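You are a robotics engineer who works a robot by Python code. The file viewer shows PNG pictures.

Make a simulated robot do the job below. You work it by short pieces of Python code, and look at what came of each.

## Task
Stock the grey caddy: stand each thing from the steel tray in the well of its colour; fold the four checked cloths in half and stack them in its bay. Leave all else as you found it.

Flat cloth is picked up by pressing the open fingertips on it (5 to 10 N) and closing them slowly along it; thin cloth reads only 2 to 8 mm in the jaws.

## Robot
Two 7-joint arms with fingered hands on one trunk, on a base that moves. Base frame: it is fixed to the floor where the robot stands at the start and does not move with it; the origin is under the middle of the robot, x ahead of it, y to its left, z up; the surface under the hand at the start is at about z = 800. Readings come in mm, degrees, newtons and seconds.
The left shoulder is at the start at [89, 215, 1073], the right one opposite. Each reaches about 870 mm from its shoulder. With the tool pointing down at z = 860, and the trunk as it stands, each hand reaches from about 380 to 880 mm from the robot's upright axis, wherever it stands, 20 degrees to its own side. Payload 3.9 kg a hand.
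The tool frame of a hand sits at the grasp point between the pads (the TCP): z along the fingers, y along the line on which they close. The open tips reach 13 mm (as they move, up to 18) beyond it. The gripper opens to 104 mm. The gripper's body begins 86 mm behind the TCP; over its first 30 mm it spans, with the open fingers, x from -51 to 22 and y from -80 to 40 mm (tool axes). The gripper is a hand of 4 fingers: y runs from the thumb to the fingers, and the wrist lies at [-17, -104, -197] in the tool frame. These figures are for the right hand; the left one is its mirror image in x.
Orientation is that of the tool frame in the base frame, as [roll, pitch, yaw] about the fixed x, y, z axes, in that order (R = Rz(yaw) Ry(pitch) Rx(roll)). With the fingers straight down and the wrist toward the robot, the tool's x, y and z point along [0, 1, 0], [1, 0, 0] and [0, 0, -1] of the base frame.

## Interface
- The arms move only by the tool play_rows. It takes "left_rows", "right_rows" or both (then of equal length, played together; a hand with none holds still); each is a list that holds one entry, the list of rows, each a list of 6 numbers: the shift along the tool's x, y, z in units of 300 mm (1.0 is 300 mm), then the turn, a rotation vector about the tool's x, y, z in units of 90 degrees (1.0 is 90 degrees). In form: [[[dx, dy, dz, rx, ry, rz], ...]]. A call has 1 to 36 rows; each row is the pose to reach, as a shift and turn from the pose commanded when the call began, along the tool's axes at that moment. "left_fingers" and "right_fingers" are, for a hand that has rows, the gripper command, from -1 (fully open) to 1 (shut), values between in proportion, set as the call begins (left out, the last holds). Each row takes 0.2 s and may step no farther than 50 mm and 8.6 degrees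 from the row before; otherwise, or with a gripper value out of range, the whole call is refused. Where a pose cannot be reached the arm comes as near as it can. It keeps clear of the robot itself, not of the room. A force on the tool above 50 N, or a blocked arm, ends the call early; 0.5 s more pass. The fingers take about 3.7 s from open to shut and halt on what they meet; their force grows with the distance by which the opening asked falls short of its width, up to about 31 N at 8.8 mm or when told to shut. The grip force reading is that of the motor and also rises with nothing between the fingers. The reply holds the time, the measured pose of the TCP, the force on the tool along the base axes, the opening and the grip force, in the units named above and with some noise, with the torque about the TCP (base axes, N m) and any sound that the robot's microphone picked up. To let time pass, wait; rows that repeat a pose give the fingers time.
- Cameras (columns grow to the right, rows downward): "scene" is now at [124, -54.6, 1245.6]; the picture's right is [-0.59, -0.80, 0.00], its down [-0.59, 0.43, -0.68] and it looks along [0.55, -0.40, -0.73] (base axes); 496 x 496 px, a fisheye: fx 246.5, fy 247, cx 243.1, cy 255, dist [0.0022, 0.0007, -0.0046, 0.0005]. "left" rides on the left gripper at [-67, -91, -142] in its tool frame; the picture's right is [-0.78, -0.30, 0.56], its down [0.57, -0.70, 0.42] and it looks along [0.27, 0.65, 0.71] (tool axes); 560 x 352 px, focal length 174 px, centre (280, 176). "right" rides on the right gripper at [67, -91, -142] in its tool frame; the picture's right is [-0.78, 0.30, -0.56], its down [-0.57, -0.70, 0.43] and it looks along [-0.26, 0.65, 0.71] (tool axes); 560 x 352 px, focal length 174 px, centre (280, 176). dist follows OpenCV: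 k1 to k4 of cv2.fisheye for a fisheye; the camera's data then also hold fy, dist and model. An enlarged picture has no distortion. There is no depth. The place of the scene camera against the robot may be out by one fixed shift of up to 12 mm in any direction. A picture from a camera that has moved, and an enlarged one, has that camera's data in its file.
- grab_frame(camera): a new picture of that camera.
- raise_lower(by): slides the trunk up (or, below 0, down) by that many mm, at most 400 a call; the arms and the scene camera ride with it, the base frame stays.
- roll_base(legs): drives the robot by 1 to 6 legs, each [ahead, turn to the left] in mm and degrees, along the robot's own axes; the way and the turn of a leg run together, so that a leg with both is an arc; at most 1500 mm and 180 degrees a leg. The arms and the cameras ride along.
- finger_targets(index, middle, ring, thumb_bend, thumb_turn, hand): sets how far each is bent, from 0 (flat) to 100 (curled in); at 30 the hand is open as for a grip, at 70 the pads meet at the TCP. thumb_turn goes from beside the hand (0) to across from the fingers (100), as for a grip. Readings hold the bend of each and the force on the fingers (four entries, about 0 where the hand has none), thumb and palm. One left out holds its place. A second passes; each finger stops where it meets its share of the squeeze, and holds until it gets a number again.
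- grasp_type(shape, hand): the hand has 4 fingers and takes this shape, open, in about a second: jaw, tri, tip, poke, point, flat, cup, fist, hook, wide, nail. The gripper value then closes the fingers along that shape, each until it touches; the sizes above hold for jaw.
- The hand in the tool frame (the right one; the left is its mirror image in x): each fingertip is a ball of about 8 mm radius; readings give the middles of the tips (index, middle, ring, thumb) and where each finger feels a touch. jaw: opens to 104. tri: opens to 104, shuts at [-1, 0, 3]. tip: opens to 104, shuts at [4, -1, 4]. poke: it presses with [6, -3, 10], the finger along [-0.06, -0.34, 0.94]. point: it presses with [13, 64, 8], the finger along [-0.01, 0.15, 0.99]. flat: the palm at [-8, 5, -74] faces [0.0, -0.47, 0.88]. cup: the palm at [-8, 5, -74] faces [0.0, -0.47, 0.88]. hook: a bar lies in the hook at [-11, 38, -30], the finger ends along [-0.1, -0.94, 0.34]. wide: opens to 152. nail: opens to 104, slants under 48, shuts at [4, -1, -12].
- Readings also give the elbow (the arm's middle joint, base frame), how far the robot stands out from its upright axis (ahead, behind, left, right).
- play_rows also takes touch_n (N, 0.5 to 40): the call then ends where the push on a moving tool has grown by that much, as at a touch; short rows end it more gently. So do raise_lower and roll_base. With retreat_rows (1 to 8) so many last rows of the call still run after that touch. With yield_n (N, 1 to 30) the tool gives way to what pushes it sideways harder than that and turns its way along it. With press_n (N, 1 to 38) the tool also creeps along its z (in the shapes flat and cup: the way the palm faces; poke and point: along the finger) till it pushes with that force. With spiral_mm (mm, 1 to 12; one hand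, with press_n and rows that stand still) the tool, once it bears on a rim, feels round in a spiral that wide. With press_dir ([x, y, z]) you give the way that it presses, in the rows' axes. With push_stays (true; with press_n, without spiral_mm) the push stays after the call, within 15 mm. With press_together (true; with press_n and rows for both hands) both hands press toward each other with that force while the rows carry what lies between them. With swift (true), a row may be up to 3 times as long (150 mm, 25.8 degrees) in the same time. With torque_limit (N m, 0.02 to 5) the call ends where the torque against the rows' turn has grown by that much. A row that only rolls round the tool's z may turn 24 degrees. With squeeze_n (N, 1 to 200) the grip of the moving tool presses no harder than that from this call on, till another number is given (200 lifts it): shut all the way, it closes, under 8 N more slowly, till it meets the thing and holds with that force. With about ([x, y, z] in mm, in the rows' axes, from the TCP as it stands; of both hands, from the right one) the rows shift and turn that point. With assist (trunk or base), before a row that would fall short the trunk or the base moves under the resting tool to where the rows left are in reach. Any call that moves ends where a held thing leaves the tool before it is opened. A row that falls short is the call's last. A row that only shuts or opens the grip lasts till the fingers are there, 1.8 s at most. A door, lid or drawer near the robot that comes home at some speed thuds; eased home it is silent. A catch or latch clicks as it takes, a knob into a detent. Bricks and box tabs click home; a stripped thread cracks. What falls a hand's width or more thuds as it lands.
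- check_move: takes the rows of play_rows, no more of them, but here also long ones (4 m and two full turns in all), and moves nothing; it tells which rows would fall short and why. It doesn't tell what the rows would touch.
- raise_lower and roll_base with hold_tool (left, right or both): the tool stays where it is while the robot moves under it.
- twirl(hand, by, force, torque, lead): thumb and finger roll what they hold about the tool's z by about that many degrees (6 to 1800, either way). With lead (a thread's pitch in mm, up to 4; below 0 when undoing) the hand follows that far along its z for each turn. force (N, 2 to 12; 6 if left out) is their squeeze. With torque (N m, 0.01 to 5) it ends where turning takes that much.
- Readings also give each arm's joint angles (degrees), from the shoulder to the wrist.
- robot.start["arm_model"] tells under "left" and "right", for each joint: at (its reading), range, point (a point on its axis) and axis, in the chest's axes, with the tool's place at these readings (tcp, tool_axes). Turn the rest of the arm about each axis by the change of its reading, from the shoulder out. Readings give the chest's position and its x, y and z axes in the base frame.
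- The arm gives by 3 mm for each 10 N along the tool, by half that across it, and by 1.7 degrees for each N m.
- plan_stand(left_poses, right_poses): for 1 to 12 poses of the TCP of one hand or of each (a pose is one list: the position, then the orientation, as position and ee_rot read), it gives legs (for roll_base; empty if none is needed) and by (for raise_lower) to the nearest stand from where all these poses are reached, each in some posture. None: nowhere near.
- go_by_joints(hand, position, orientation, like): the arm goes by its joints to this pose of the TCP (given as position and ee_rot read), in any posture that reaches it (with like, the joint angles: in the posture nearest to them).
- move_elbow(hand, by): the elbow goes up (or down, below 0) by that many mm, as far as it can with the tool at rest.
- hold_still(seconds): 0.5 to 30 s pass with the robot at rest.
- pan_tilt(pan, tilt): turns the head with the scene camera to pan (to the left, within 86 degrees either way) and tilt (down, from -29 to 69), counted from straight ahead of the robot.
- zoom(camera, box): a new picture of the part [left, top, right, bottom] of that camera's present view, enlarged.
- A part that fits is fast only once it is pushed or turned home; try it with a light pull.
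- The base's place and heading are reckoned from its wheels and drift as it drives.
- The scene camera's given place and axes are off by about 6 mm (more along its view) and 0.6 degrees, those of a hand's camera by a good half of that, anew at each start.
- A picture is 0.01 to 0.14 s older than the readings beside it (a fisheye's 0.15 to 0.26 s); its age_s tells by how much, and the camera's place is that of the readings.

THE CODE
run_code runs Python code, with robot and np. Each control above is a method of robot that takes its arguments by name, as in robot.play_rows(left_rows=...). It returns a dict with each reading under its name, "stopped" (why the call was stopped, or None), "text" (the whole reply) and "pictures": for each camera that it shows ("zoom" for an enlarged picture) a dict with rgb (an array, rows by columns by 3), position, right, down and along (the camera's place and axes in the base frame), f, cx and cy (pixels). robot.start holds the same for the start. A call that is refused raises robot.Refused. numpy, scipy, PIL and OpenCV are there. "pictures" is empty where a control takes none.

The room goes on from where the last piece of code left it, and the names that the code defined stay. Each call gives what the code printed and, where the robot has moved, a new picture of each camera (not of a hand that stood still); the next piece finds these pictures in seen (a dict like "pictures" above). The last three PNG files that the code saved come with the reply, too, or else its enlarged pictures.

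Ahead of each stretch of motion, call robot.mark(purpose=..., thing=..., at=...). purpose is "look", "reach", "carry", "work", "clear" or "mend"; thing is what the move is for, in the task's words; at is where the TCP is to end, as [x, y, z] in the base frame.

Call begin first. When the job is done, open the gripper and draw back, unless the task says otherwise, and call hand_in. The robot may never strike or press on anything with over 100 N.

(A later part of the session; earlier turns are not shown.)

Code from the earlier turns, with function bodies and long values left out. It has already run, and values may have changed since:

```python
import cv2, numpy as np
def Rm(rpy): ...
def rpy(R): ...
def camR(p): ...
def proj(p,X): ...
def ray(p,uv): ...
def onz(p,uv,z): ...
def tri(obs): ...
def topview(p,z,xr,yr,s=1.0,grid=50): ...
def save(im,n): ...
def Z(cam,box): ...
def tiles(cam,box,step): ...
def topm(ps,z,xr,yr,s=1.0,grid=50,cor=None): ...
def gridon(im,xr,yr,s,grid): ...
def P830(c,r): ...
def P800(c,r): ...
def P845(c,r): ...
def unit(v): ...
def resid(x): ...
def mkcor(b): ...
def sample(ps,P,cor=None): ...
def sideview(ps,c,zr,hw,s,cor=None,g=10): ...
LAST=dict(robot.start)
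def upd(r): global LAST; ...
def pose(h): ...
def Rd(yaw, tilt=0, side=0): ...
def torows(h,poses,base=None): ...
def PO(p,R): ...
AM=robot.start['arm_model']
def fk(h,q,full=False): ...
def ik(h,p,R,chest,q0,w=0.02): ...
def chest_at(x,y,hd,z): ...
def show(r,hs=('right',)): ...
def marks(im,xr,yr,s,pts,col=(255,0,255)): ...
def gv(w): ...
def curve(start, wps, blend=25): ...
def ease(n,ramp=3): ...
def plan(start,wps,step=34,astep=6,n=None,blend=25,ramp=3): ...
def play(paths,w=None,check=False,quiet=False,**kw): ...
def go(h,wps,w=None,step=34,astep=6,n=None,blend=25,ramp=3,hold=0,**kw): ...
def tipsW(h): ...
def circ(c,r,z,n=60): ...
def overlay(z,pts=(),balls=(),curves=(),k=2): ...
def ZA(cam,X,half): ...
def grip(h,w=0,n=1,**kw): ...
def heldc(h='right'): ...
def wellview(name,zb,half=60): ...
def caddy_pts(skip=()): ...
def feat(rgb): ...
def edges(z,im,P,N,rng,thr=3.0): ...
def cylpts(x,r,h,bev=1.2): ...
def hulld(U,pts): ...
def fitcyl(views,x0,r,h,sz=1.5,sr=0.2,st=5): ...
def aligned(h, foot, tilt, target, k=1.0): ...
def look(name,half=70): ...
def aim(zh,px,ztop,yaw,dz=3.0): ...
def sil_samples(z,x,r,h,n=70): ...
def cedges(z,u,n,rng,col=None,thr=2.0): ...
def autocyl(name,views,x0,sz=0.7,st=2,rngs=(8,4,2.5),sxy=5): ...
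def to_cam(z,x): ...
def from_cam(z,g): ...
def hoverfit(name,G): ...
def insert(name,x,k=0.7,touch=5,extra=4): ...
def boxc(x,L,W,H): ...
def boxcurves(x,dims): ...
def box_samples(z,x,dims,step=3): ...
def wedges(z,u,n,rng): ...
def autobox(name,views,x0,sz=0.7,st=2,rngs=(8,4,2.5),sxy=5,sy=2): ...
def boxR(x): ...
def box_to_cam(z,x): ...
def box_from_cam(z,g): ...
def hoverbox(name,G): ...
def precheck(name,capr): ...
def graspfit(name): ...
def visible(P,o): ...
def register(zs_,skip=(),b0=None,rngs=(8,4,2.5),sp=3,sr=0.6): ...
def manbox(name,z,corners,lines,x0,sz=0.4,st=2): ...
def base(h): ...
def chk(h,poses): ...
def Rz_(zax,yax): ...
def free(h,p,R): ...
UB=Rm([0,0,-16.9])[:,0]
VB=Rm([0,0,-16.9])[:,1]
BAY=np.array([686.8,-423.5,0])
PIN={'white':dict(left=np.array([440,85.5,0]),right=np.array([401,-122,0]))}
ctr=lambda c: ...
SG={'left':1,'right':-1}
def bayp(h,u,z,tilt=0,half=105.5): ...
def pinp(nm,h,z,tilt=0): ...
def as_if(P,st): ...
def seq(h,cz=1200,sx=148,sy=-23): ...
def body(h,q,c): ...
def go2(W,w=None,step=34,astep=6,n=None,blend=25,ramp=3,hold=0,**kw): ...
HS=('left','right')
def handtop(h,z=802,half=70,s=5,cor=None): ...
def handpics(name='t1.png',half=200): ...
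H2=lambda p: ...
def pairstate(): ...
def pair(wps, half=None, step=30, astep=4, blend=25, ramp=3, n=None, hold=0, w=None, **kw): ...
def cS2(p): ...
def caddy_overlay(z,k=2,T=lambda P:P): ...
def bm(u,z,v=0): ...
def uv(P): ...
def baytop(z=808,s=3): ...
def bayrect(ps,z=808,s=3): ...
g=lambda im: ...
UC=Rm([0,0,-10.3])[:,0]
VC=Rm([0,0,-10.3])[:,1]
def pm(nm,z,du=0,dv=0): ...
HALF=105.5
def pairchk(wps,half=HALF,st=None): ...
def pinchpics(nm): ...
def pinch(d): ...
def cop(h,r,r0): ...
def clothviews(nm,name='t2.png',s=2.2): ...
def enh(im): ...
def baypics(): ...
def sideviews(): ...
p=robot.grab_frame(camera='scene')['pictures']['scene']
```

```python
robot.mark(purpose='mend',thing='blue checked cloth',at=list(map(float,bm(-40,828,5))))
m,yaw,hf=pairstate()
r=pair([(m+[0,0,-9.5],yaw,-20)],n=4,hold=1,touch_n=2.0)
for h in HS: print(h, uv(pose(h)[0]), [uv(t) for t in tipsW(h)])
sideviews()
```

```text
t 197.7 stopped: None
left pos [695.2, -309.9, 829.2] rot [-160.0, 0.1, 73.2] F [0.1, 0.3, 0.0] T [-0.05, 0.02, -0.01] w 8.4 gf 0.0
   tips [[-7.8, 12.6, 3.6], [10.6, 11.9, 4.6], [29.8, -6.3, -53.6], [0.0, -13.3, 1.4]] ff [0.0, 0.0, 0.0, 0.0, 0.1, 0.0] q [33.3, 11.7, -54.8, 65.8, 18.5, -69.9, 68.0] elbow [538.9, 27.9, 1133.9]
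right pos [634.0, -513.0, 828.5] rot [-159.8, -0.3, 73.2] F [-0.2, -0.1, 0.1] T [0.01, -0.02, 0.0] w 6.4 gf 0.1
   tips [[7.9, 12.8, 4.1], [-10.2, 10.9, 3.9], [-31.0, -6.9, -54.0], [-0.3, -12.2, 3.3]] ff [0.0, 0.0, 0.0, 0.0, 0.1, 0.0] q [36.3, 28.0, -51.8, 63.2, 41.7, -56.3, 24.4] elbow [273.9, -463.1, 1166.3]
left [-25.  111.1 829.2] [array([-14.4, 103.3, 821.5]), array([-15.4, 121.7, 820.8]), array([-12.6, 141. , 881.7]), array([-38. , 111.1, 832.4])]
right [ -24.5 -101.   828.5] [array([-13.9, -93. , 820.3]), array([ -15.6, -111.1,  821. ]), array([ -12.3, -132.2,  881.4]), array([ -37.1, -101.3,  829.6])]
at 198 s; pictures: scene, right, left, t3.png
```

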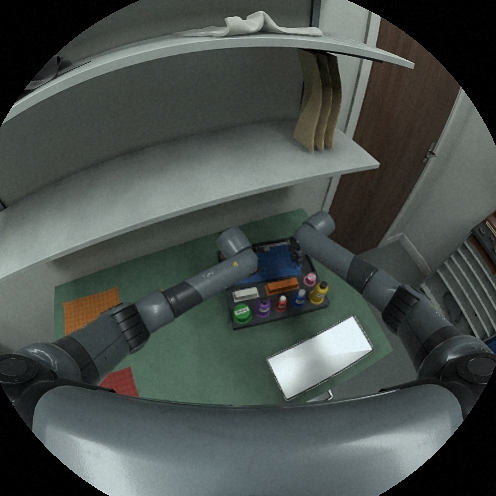

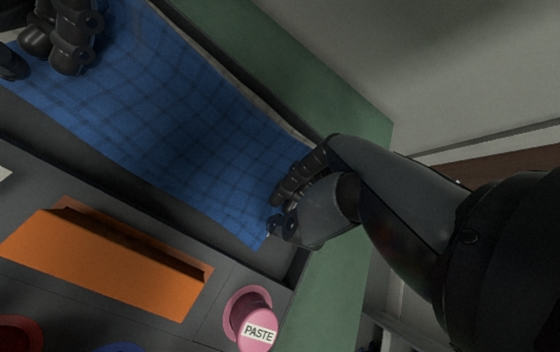

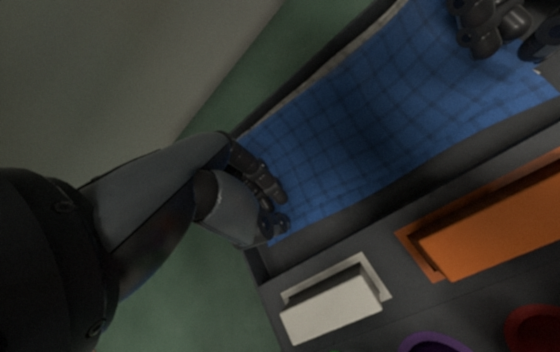

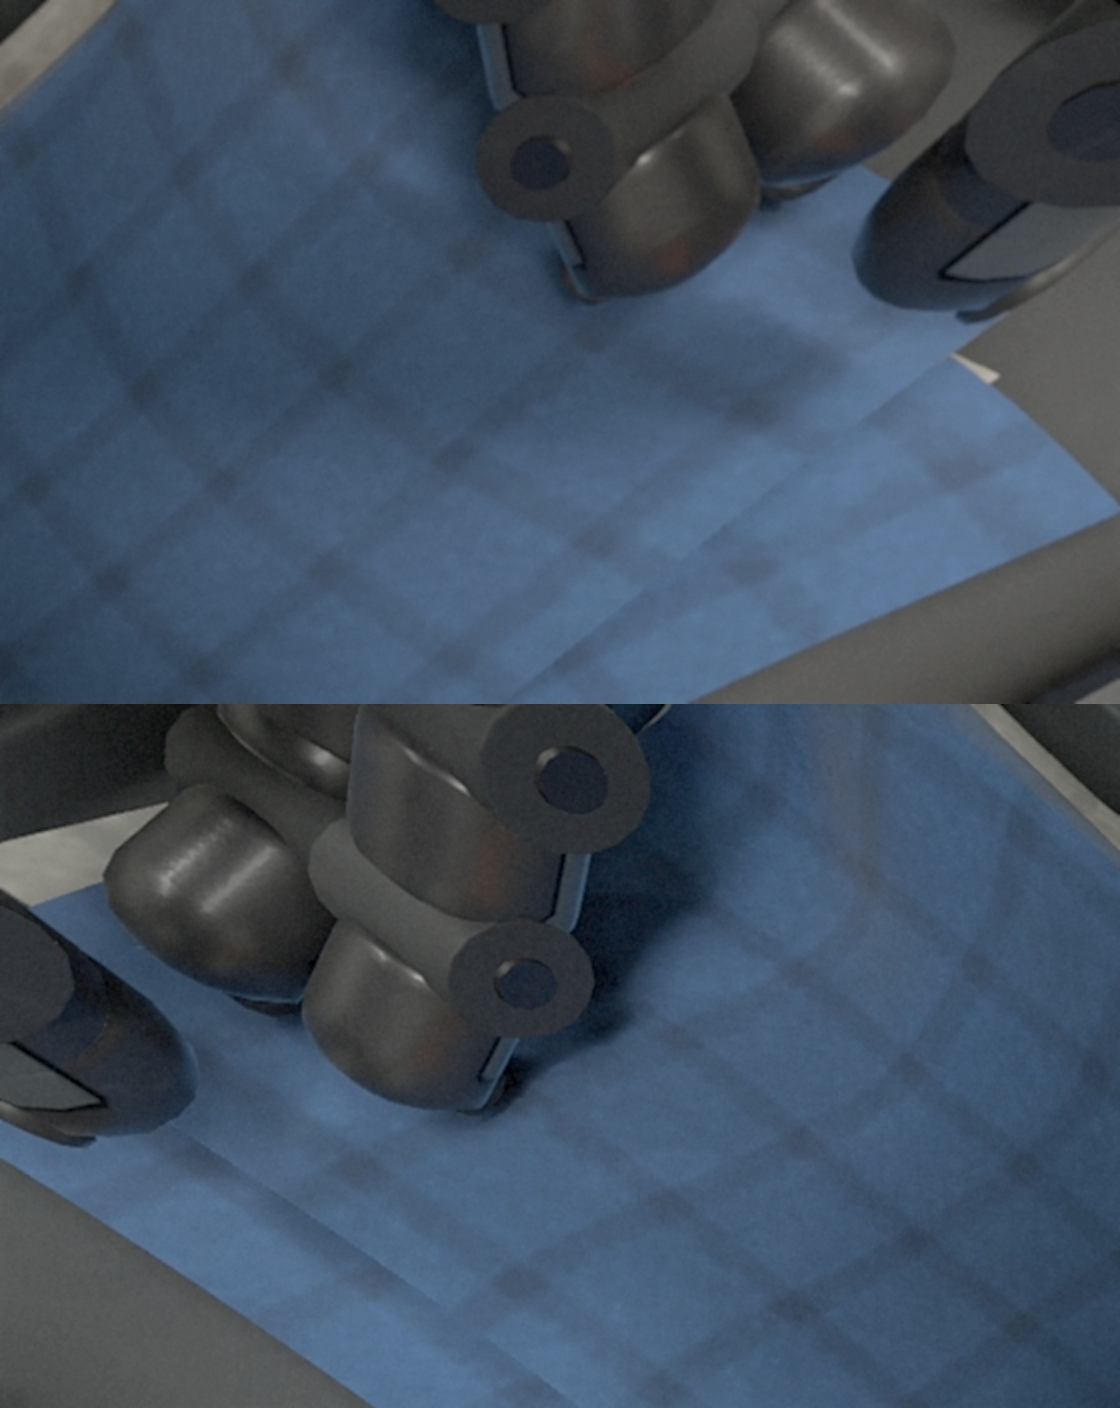

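```python
W={}
for h,(du,dv) in {'left':(-8,6),'right':(-11,6)}.items():
    p,R=base(h); W[h]=[(p+[0,0,-2.0],R,1),(p+du*UB+dv*VB+[0,0,-2.5],R)]
r=go2(W,n=5,touch_n=4)
for h in HS: print(h, uv(pose(h)[0]), [uv(t) for t in tipsW(h)])
sideviews(); save(g(baytop()),'t1.png')
```

```text
t 199.1 stopped: None
left pos [689.3, -302.6, 826.2] rot [-160.0, 0.1, 73.2] F [0.2, 0.1, 0.5] T [-0.08, 0.02, -0.01] w 8.4 gf 0.0
   tips [[-7.8, 12.6, 3.6], [10.6, 11.9, 4.6], [29.8, -6.3, -53.6], [0.0, -13.3, 1.4]] ff [0.0, 0.0, 0.0, 0.0, 0.1, 0.0] q [31.5, 12.7, -54.9, 68.1, 17.6, -70.3, 68.5] elbow [535.9, 36.9, 1129.0]
right pos [625.4, -504.3, 826.0] rot [-159.9, -0.3, 73.2] F [-0.4, -0.4, -0.2] T [0.05, -0.06, 0.0] w 6.4 gf 0.0
   tips [[7.9, 12.8, 4.1], [-10.2, 10.9, 3.9], [-31.0, -6.9, -54.0], [-0.3, -12.2, 3.3]] ff [0.1, 0.0, 0.0, 0.0, 0.0, 0.0] q [34.2, 29.0, -51.8, 66.7, 39.9, -56.9, 26.2] elbow [262.9, -464.1, 1160.8]
left [-32.8 116.4 826.2] [array([-22.1, 108.6, 818.5]), array([-23.2, 127. , 817.8]), array([-20.4, 146.3, 878.7]), array([-45.7, 116.4, 829.4])]
right [-35.3 -95.2 826. ] [array([-24.7, -87.2, 817.8]), array([ -26.3, -105.3,  818.5]), array([ -23.1, -126.4,  878.9]), array([-47.9, -95.5, 827.1])]
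at 199 s; pictures: scene, right, left, t3.png, t1.png
```

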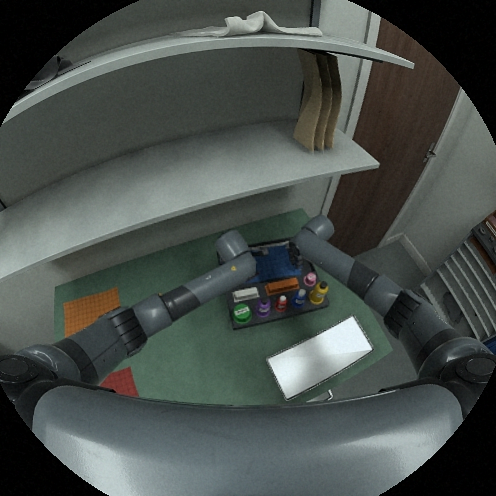

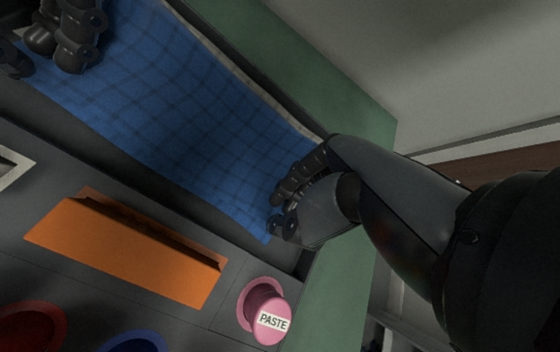

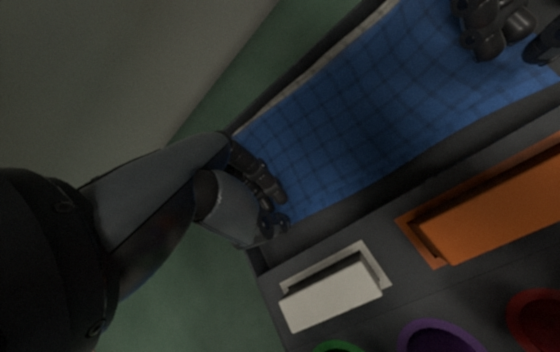

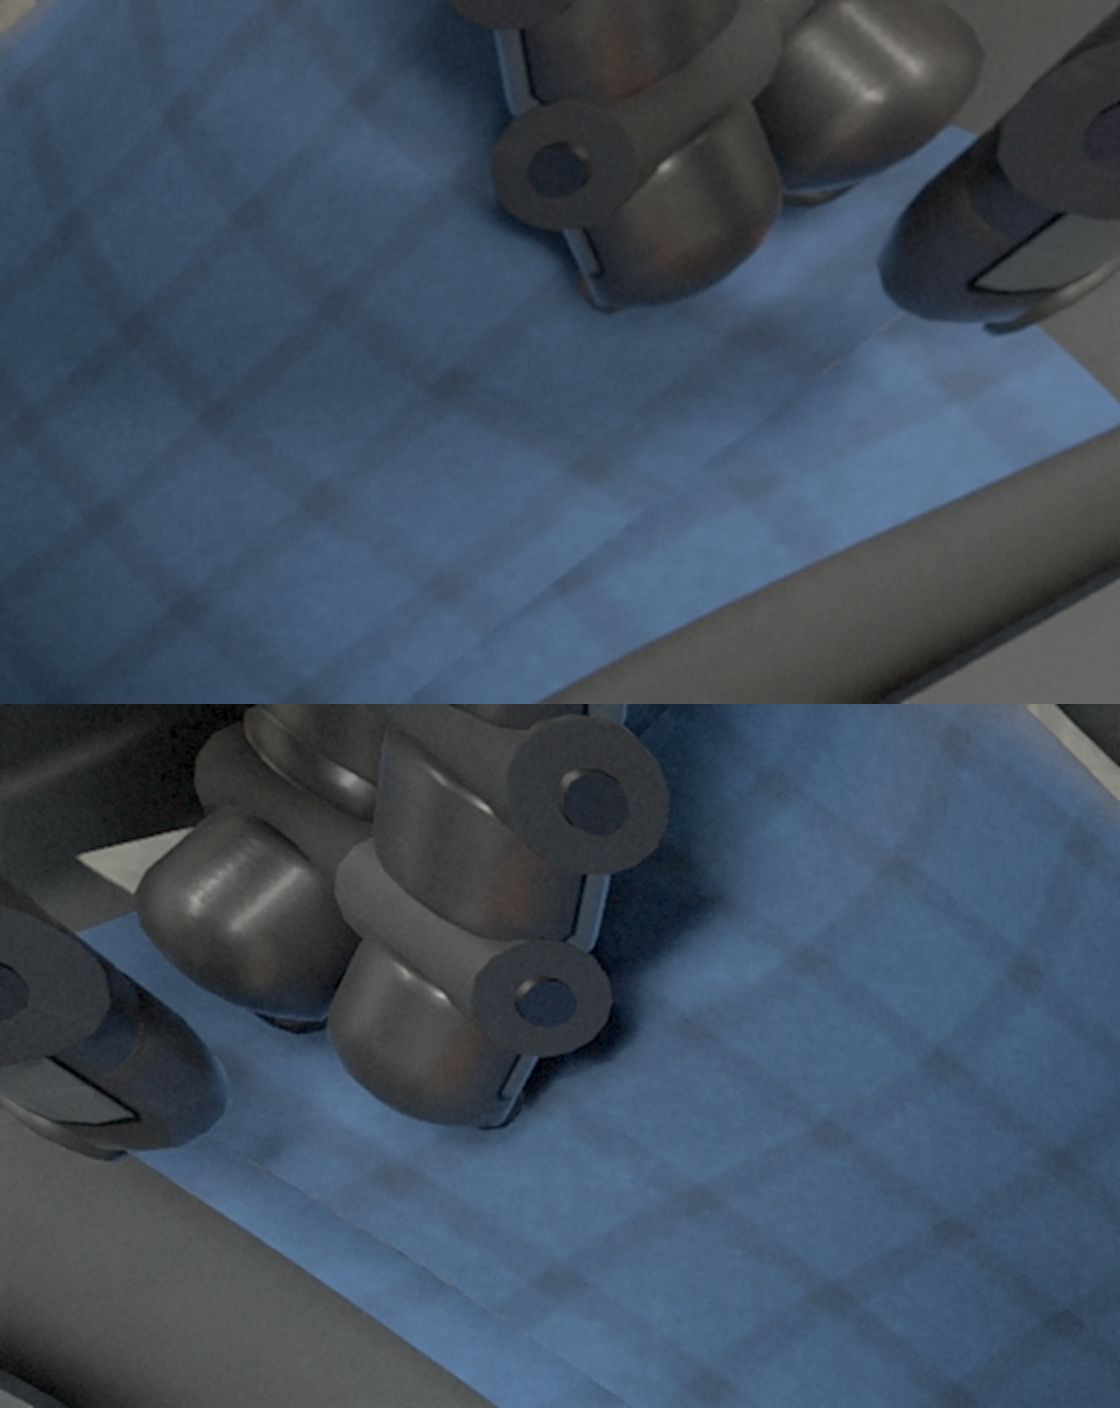

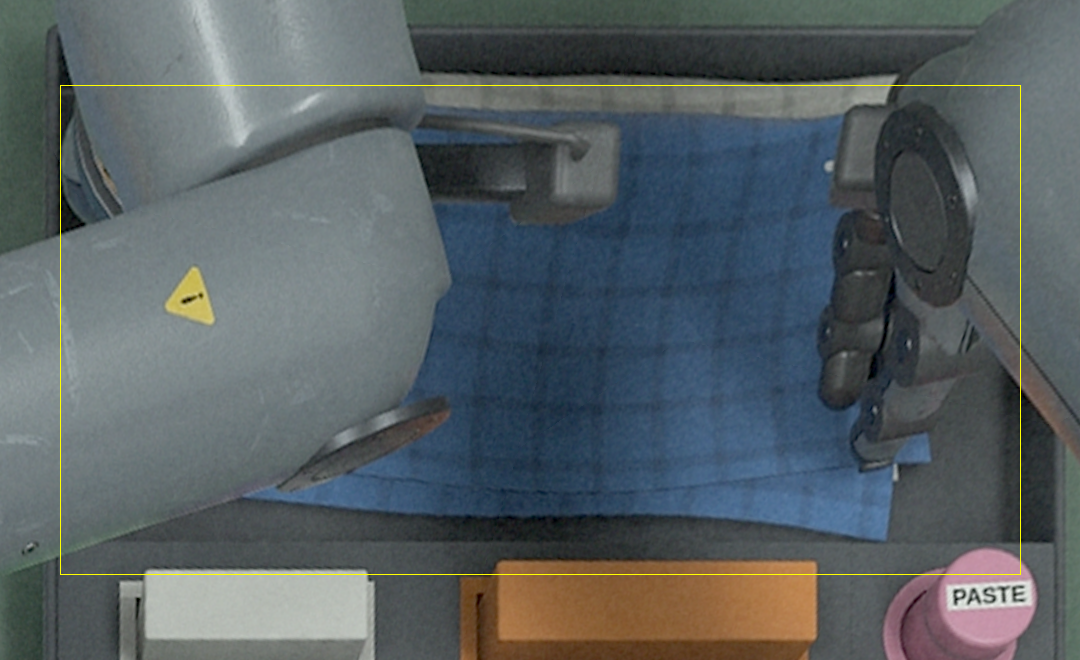

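```python
W={}
for h,(du,dv,dz) in {'left':(-5,5,-0.3),'right':(-10,6,-2.8)}.items():
    p,R=base(h); W[h]=[(p+[0,0,dz],R,1),(p+du*UB+dv*VB+[0,0,dz],R)]
r=go2(W,n=5,touch_n=5)
for h in HS: print(h, uv(pose(h)[0]), [uv(t) for t in tipsW(h)])
sideviews(); save(g(baytop()),'t1.png')
```

```text
t 200.5 stopped: None
left pos [685.2, -296.1, 825.8] rot [-160.0, 0.1, 73.2] F [0.3, -0.2, 0.4] T [-0.02, 0.04, -0.01] w 8.8 gf 0.1
   tips [[-7.8, 12.6, 3.6], [10.6, 11.9, 4.6], [29.8, -6.3, -53.6], [-0.1, -13.4, 3.4]] ff [0.1, 0.0, 0.0, 0.0, 0.1, 0.1] q [30.2, 13.7, -54.8, 70.3, 17.0, -70.8, 68.7] elbow [534.0, 45.1, 1125.9]
right pos [617.3, -495.6, 823.3] rot [-159.9, -0.3, 73.2] F [0.0, -0.5, 0.1] T [0.07, -0.01, 0.01] w 6.4 gf 0.1
   tips [[7.9, 12.8, 4.1], [-10.2, 10.9, 3.9], [-31.0, -6.9, -54.0], [-0.3, -12.2, 3.3]] ff [0.0, 0.1, 0.1, 0.0, 0.0, 0.1] q [32.4, 29.7, -51.9, 69.5, 38.4, -57.3, 27.8] elbow [253.0, -465.0, 1157.0]
left [-38.6 121.4 825.8] [array([-27.9, 113.6, 818.1]), array([-29. , 132. , 817.4]), array([-26.2, 151.3, 878.3]), array([-52.3, 121.3, 827.2])]
right [-45.5 -89.2 823.3] [array([-34.9, -81.2, 815.1]), array([-36.6, -99.3, 815.8]), array([ -33.4, -120.4,  876.2]), array([-58.1, -89.5, 824.4])]
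at 201 s; pictures: scene, right, left, t3.png, t1.png
```

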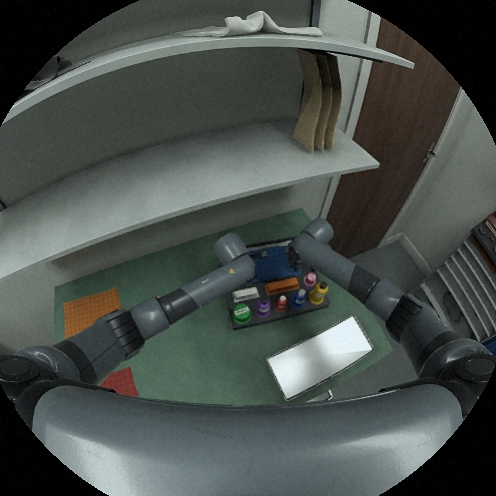

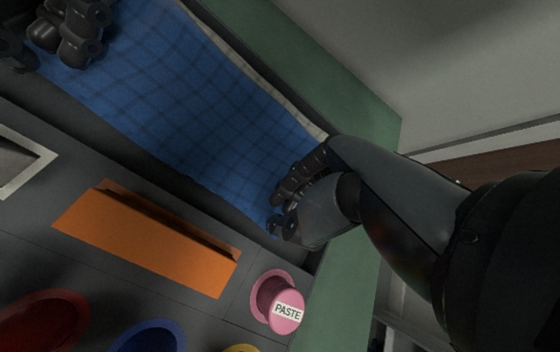

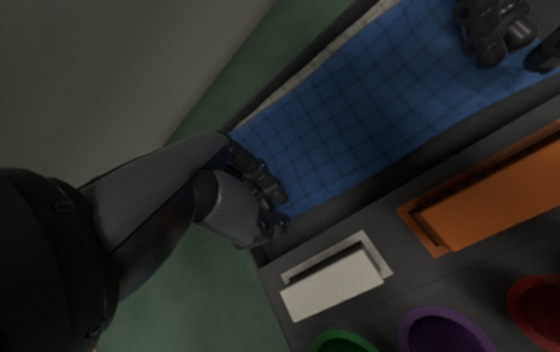

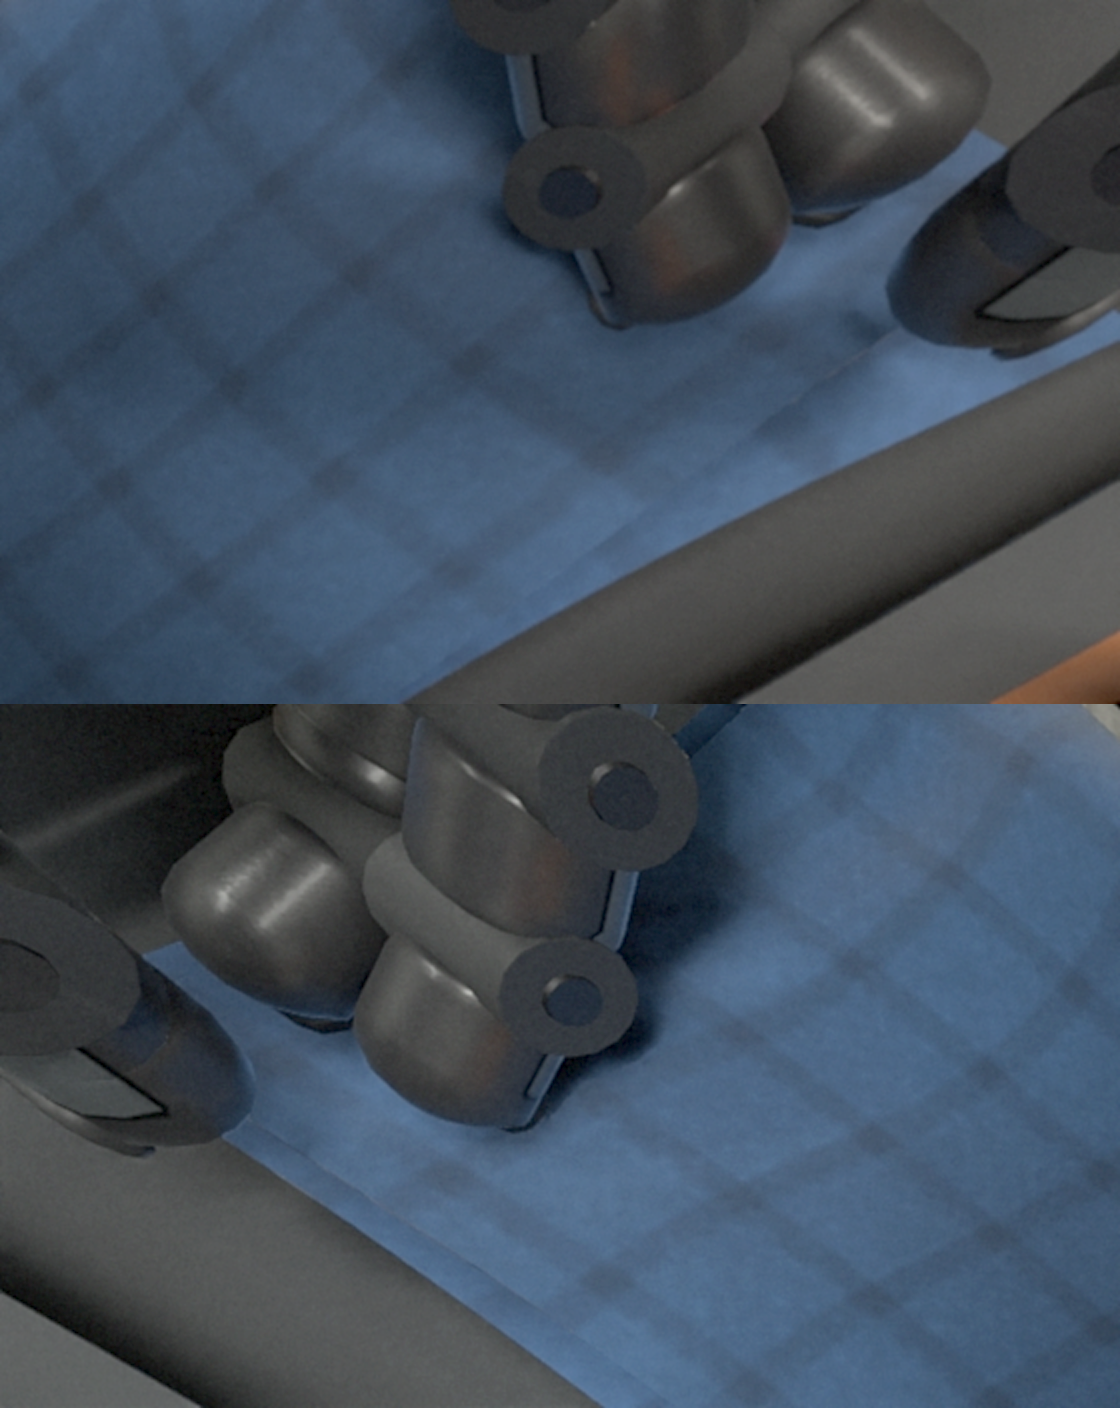

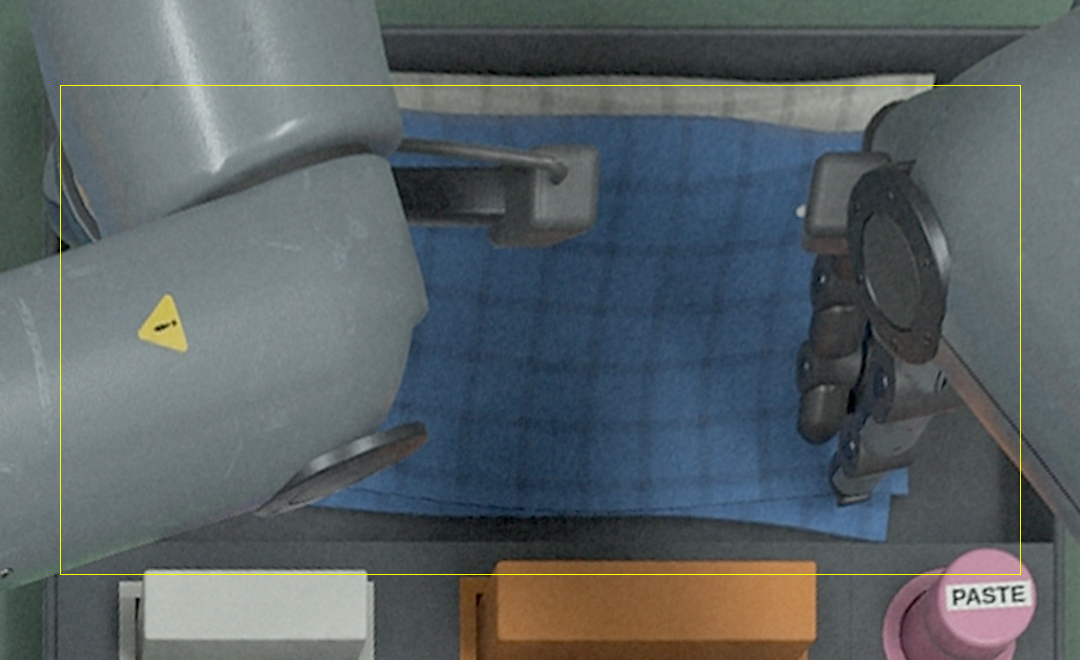

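```python
W={}
for h,(du,dv) in {'left':(0,2),'right':(-5,4)}.items():
    p,R=base(h); q=p+du*UB+dv*VB
    W[h]=[(q,R),(q+[0,0,12],R),(q+[0,0,28]+4*UB,R)]
ps={}
for h in HS:
    p,R=base(h); q=W[h][0][0]
    ps[h]=[(p+(q-p)*0.4,R),(p+(q-p)*0.85,R),(q,R),(q+[0,0,4],R),(q+[0,0,13]+1*UB,R),(q+[0,0,25]+3*UB,R),(q+[0,0,32]+5*UB,R)]
r=play(ps)
for h in HS: print(h, uv(pose(h)[0]))
baypics(); save(g(baytop()),'t1.png')
```

```text
t 202.4 stopped: None
left pos [691.3, -294.8, 857.5] rot [-160.0, 0.1, 73.2] F [0.3, 0.4, 0.0] T [-0.07, 0.03, -0.02] w 8.8 gf 0.1
   tips [[-7.8, 12.6, 3.6], [10.6, 11.9, 4.6], [29.8, -6.3, -53.6], [-0.1, -13.4, 3.4]] ff [0.0, 0.1, 0.0, 0.0, 0.0, 0.0] q [30.9, 16.2, -53.7, 76.1, 18.6, -75.4, 68.4] elbow [544.0, 53.2, 1132.0]
right pos [618.9, -491.4, 855.3] rot [-159.9, -0.4, 73.2] F [-0.3, -0.6, -0.3] T [0.08, -0.05, 0.01] w 6.4 gf 0.2
   tips [[7.9, 12.8, 4.1], [-10.2, 10.9, 3.9], [-31.0, -6.9, -54.0], [-0.3, -12.2, 3.3]] ff [0.0, 0.0, 0.0, 0.0, 0.0, 0.0] q [32.6, 32.8, -51.3, 76.5, 39.0, -61.7, 30.1] elbow [246.0, -476.0, 1164.8]
left [-33.1 124.5 857.5]
right [-45.2 -84.7 855.3]
at 202 s; pictures: scene, right, left, t2.png, t3.png, t1.png
```

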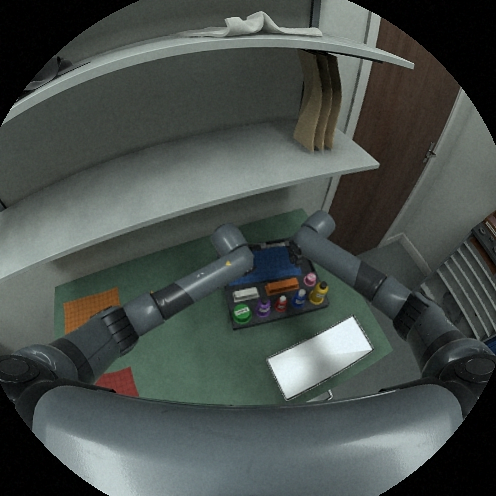

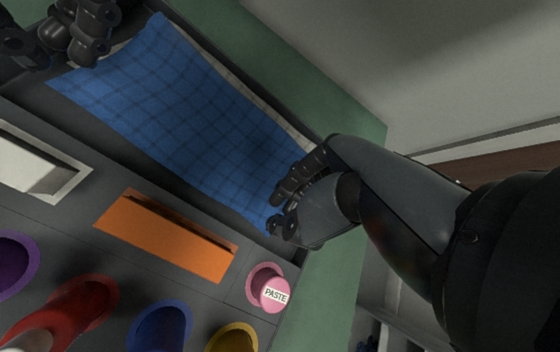

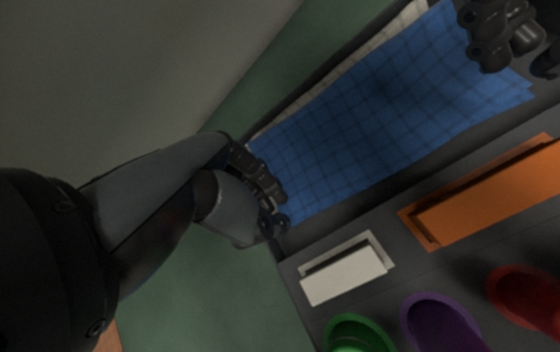

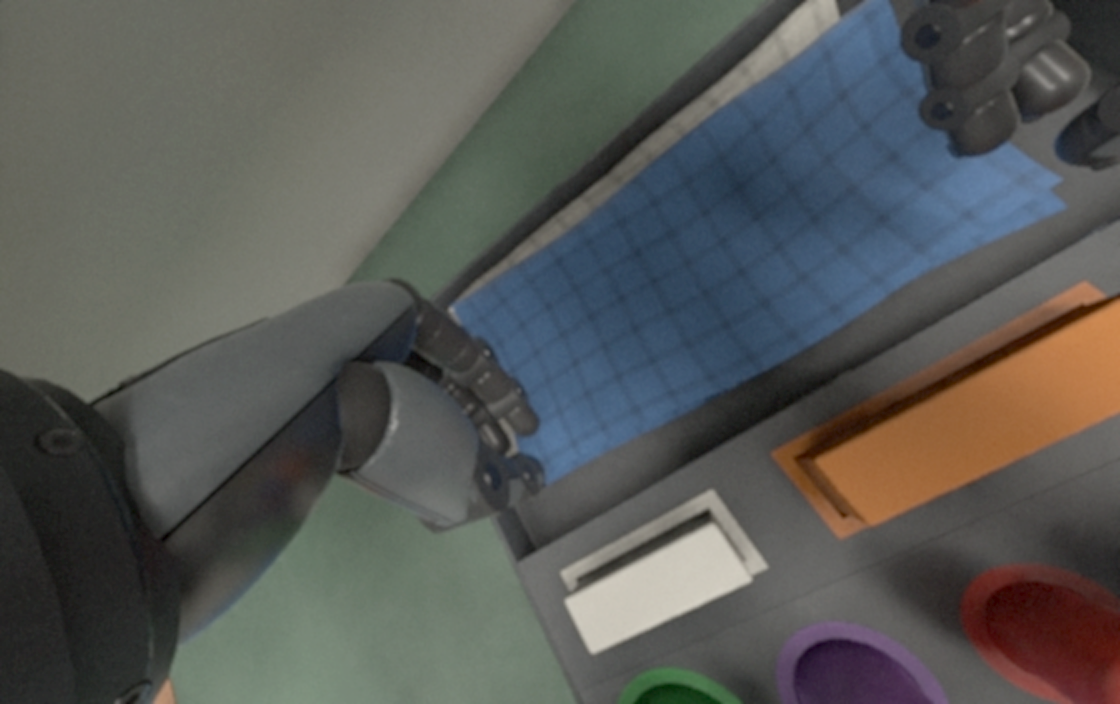

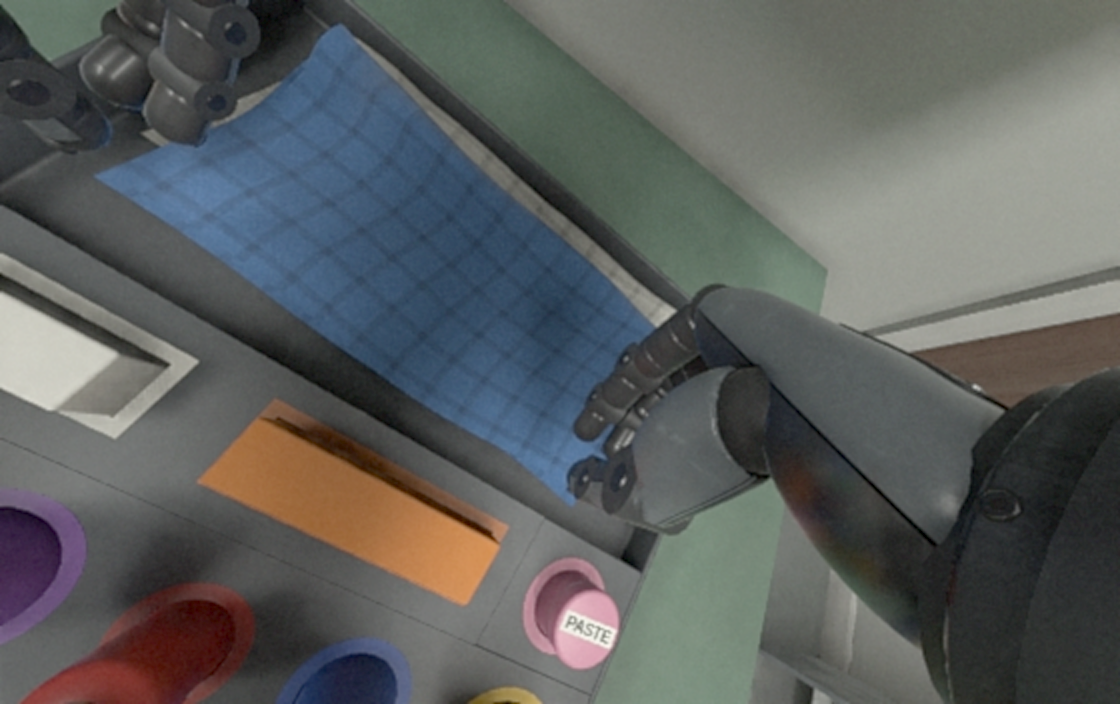

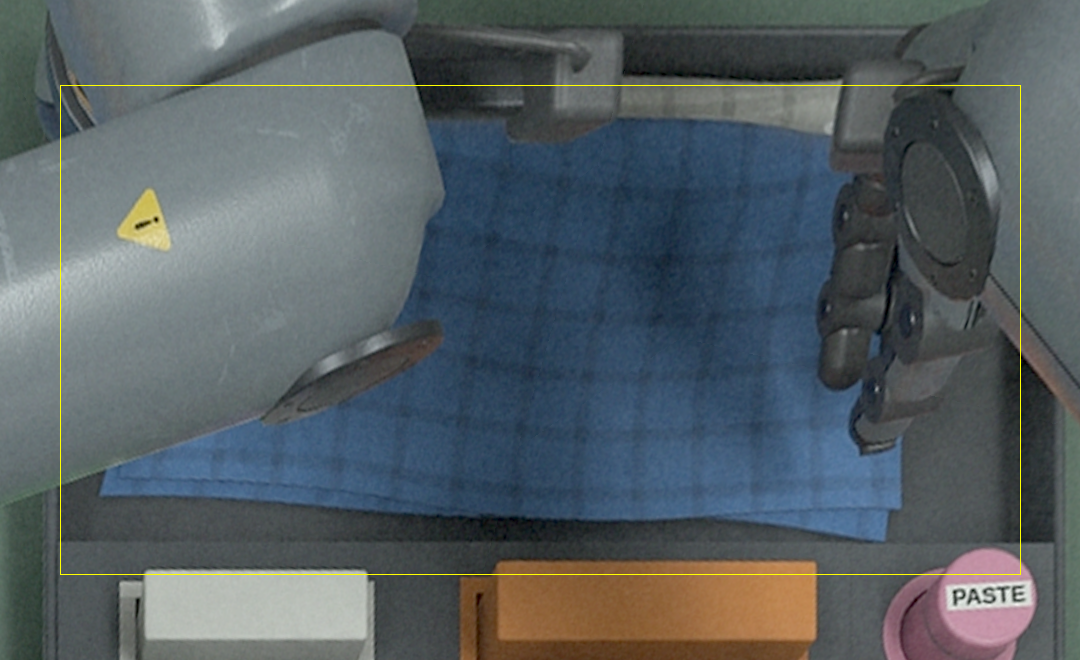

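```python
print({k:LAST[k] for k in LAST if 'base' in k or 'chest' in k or 'stands' in k})
for hd,cz in [(10,1365),(20,1365),(27,1365),(10,1300),(20,1300),(0,1280)]:
    print('orange',hd,cz,end=' '); pairchk([(pm('orange',824),-10.3),(pm('orange',808),-10.3),(pm('orange',950),-10.3)],st=(199.7,-52.7,hd,cz))
for hd,cz in [(20,1365),(30,1365),(40,1365),(50,1365),(30,1300),(40,1300)]:
    print('red',hd,cz,end=' '); pairchk([(pm('red',824),-10.3),(pm('red',808),-10.3),(pm('red',970),-10.3)],st=(199.7,-52.7,hd,cz))
```

```text
{'stands out': [660.0, 240.0, 340.0, 420.0], 'chest position': [200.6, -54.4, 1365.6], 'chest axes': [[0.8666, -0.499, -0.0002], [0.499, 0.8666, -0.0001], [0.0002, -0.0001, 1.0]]}
orange 10 1365 ['every row is in reach']
orange 20 1365 ['left hand would fall short: row 3 (row 3: joint 4 at its end (1 is at the shoulder); short by 123.0 mm and 0.0 degrees; another posture of the arm reaches the last pose; with assist the robot looks for a place from which the rows are in reach)']
orange 27 1365 ['left hand would fall short: row 1, 2 (row 1: the arm is stretched; short by 17.0 mm and 5.0 degrees; another posture of the arm reaches the last pose; with assist the robot looks for a place from which the rows are in reach)']
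orange 10 1300 ['every row is in reach']
orange 20 1300 ['every row is in reach']
orange 0 1280 ['every row is in reach']
red 20 1365 ['every row is in reach']
red 30 1365 ['every row is in reach']
red 40 1365 ['every row is in reach']
red 50 1365 ['every row is in reach']
red 30 1300 ['every row is in reach']
red 40 1300 ['every row is in reach']
at 202 s; pictures: scene
```

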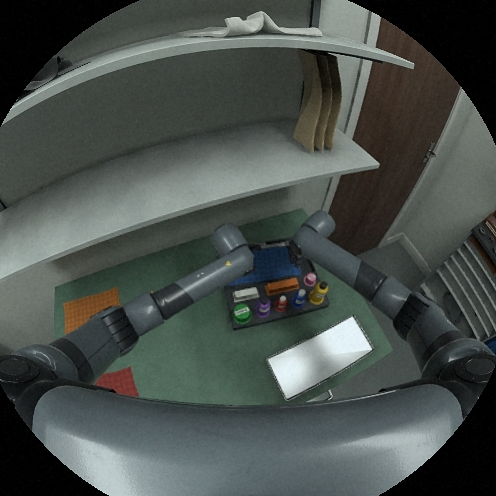

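```python
def pposes(v,half=HALF):
    R=Rd(v[1],v[2] if len(v)>2 else 0); return {h:(np.array(v[0])+SG[h]*half*R[:,0],R) for h in HS}
def marg(wps,st,q0=None,verbose=False):
    ch=chest_at(*st); q={h:np.array(LAST[h+'_joint angles'],float) for h in HS} if q0 is None else dict(q0); out=[]
    for v in wps:
        P=pposes(v); row=[]
        for h in HS:
            q[h],ep,er=ik(h,P[h][0],P[h][1],ch,q[h]); rg=np.array(AM[h]['range'])
            mg=np.minimum(q[h]-rg[:,0],rg[:,1]-q[h])
            pts=fk(h,q[h],True)[2]@ch[1].T+ch[0]
            row.append((h[0],round(ep,1),int(mg.argmin())+1,int(mg.min()),q[h].round(0).astype(int).tolist(),pts[3].round(0).astype(int).tolist()))
        out.append(row)
        if verbose: print('  ',row)
    return out
print(AM['left']['range'],AM['right']['range'])
BW=[(bm(-66,975,0),-16.9),(bm(-44,906,0),-16.9),(bm(42,842,0),-16.9,-12)]
OW=[(pm('orange',950),-10.3),(pm('orange',812),-10.3)]
for st in [(199.7,-52.7,10,1365),(199.7,-52.7,0,1300),(199.7,-52.7,-8,1260),(280,-80,-8,1330),(280,-80,-8,1365)]:
    print(st); marg(OW,st,verbose=True); print('  bay'); marg(BW,st,verbose=True)
    pairchk([(v[0],v[1]) for v in BW+OW],st=st)
```

```text
[[-66.0, 170.0], [-23.0, 147.0], [-147.0, 147.0], [2.0, 144.0], [-164.0, 164.0], [-115.0, 115.0], [-172.0, 172.0]] [[-66.0, 170.0], [-23.0, 147.0], [-147.0, 147.0], [2.0, 144.0], [-164.0, 164.0], [-115.0, 115.0], [-172.0, 172.0]]
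(199.7, -52.7, 10, 1365)
   [('l', np.float64(0.0), 4, 62, [29, 48, -37, 82, 52, -46, 6], [347, 394, 1203]), ('r', np.float64(0.0), 2, 21, [45, -1, -63, 65, 2, -84, 91], [505, -165, 1164])]
   [('l', np.float64(0.0), 4, 50, [32, 33, -43, 52, 58, -29, -9], [386, 334, 1169]), ('r', np.float64(0.1), 2, 5, [49, -17, -81, 20, 11, -55, 103], [465, -91, 1179])]
  bay
   [('l', np.float64(0.0), 2, 4, [46, -19, -77, 64, 5, -72, 68], [426, 69, 1173]), ('r', np.float64(0.0), 4, 15, [-42, 26, 21, 128, 25, -58, 20], [148, -409, 1166])]
   [('l', np.float64(3.4), 2, 3, [66, -20, -103, 51, 31, -53, 89], [466, 53, 1231]), ('r', np.float64(0.0), 4, 29, [-35, 24, 16, 115, 21, -50, 18], [176, -399, 1142])]
   [('l', np.float64(72.2), 2, 3, [66, -20, -107, 38, 44, -34, 80], [465, 54, 1227]), ('r', np.float64(0.0), 1, 55, [-11, 33, 11, 85, 29, -57, 14], [308, -424, 1125])]
["left hand would fall short: row 2, 3, 4 (row 2: the arm would meet the robot's body; short by 57.0 mm and 0.0 degrees; another posture of the arm reaches the last pose; with assist the robot looks for a place from which the rows are in reach)"]
(199.7, -52.7, 0, 1300)
   [('l', np.float64(0.0), 4, 46, [11, 58, -15, 97, 53, -55, 8], [343, 408, 1148]), ('r', np.float64(0.0), 2, 12, [54, -11, -64, 61, 8, -86, 86], [491, -160, 1136])]
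   [('l', np.float64(0.0), 4, 65, [13, 46, -23, 78, 49, -40, 0], [357, 367, 1104]), ('r', np.float64(0.1), 2, 3, [59, -20, -92, 30, 26, -61, 100], [468, -116, 1145])]
  bay
   [('l', np.float64(0.0), 2, 15, [47, -7, -69, 83, 6, -86, 69], [475, 79, 1106]), ('r', np.float64(0.0), 4, 11, [-28, 33, 16, 133, 27, -72, 21], [156, -433, 1082])]
   [('l', np.float64(0.0), 2, 13, [46, -9, -73, 69, 6, -74, 71], [467, 70, 1103]), ('r', np.float64(0.0), 4, 22, [-25, 30, 10, 121, 21, -63, 20], [170, -421, 1067])]
   [('l', np.float64(20.7), 2, 3, [76, -20, -106, 32, 67, -43, 71], [494, -5, 1198]), ('r', np.float64(0.0), 6, 47, [-1, 34, 3, 91, 28, -68, 16], [296, -439, 1061])]
["left hand would fall short: row 3 (row 3: the arm would meet the robot's body; short by 31.0 mm and 0.0 degrees; another posture of the arm reaches the last pose; with assist the robot looks for a place from which the rows are in reach)", "right hand would fall short: row 5 (row 5: the arm would meet the robot's body; short by 20.0 mm and 0.0 degrees; the last pose is in reach with the trunk moved by -100.0 mm; with assist the robot looks for a place from which the rows are in reach)"]
(199.7, -52.7, -8, 1260)
   [('l', np.float64(0.0), 4, 39, [-2, 51, 10, 104, 51, -67, 2], [349, 381, 1080]), ('r', np.float64(0.0), 2, 3, [64, -19, -66, 54, 14, -85, 84], [477, -152, 1133])]
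   [('l', np.float64(0.0), 4, 54, [-2, 42, 1, 89, 45, -51, -5], [348, 348, 1045]), ('r', np.float64(8.5), 2, 3, [73, -20, -106, 42, 44, -60, 105], [481, -143, 1149])]
  bay
   [('l', np.float64(0.0), 6, 20, [46, 0, -63, 94, 7, -95, 70], [508, 75, 1065]), ('r', np.float64(0.0), 4, 11, [-16, 40, 9, 133, 30, -79, 26], [164, -465, 1045])]
   [('l', np.float64(0.0), 2, 23, [44, 0, -67, 83, 6, -83, 72], [501, 77, 1057]), ('r', np.float64(0.0), 4, 21, [-14, 37, 2, 122, 24, -69, 24], [170, -451, 1032])]
   [('l', np.float64(0.0), 2, 7, [63, -16, -63, 34, 29, -62, 58], [504, -19, 1129]), ('r', np.float64(0.0), 6, 42, [10, 36, -7, 92, 29, -73, 19], [292, -458, 1034])]
["right hand would fall short: row 5 (row 5: the arm would meet the robot's body; short by 92.0 mm and 0.0 degrees; the last pose is in reach with the trunk moved by -150.0 mm; with assist the robot looks for a place from which the rows are in reach)"]
(280, -80, -8, 1330)
   [('l', np.float64(0.0), 4, 34, [-20, 46, 14, 110, 51, -58, -4], [345, 349, 1140]), ('r', np.float64(0.0), 2, 3, [58, -20, -82, 59, 17, -85, 98], [539, -179, 1178])]
   [('l', np.float64(0.0), 1, 52, [-14, 38, 4, 90, 48, -43, -14], [365, 314, 1104]), ('r', np.float64(20.3), 2, 3, [57, -20, -106, 47, 26, -63, 113], [531, -183, 1165])]
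  bay
   [('l', np.float64(0.0), 6, 20, [33, 4, -74, 102, -4, -94, 76], [543, 85, 1089]), ('r', np.float64(0.0), 4, 4, [-36, 32, 5, 139, 19, -65, 22], [148, -432, 1125])]
   [('l', np.float64(0.0), 2, 27, [32, 4, -77, 90, -5, -83, 79], [539, 86, 1087]), ('r', np.float64(0.0), 4, 17, [-31, 29, -1, 126, 14, -57, 21], [169, -423, 1105])]
   [('l', np.float64(0.0), 2, 15, [44, -8, -69, 56, 15, -67, 68], [561, 14, 1127]), ('r', np.float64(0.0), 4, 44, [-6, 31, -6, 99, 22, -65, 19], [294, -454, 1079])]
["right hand would fall short: row 4, 5 (row 4: the arm would meet the robot's body; short by 9.0 mm and 0.0 degrees; the last pose is in reach with the trunk moved by -250.0 mm; with assist the robot looks for a place from which the rows are in reach)"]
(280, -80, -8, 1365)
   [('l', np.float64(0.0), 4, 38, [-21, 52, 7, 106, 52, -48, -1], [347, 365, 1194]), ('r', np.float64(0.1), 2, 3, [66, -20, -94, 55, 29, -78, 106], [551, -175, 1233])]
   [('l', np.float64(0.0), 1, 54, [-12, 42, -4, 83, 51, -34, -12], [379, 325, 1148]), ('r', np.float64(30.4), 2, 3, [53, -20, -108, 43, 21, -57, 114], [518, -186, 1184])]
  bay
   [('l', np.float64(0.0), 6, 25, [31, 4, -76, 98, -6, -89, 77], [534, 90, 1118]), ('r', np.float64(0.0), 4, 9, [-37, 34, 1, 134, 16, -58, 25], [144, -438, 1166])]
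   [('l', np.float64(0.0), 2, 26, [31, 3, -78, 84, -7, -78, 81], [531, 84, 1117]), ('r', np.float64(0.0), 4, 23, [-31, 31, -4, 121, 12, -51, 24], [170, -428, 1142])]
   [('l', np.float64(0.0), 2, 11, [44, -11, -72, 46, 15, -60, 69], [551, -2, 1163]), ('r', np.float64(0.0), 4, 50, [-6, 31, -9, 94, 22, -59, 20], [298, -456, 1114])]
["right hand would fall short: row 4, 5 (row 4: the arm would meet the robot's body; short by 20.0 mm and 0.0 degrees; the last pose is in reach with the trunk moved by -250.0 mm; with assist the robot looks for a place from which the rows are in reach"]
at 202 s; pictures: scene
```

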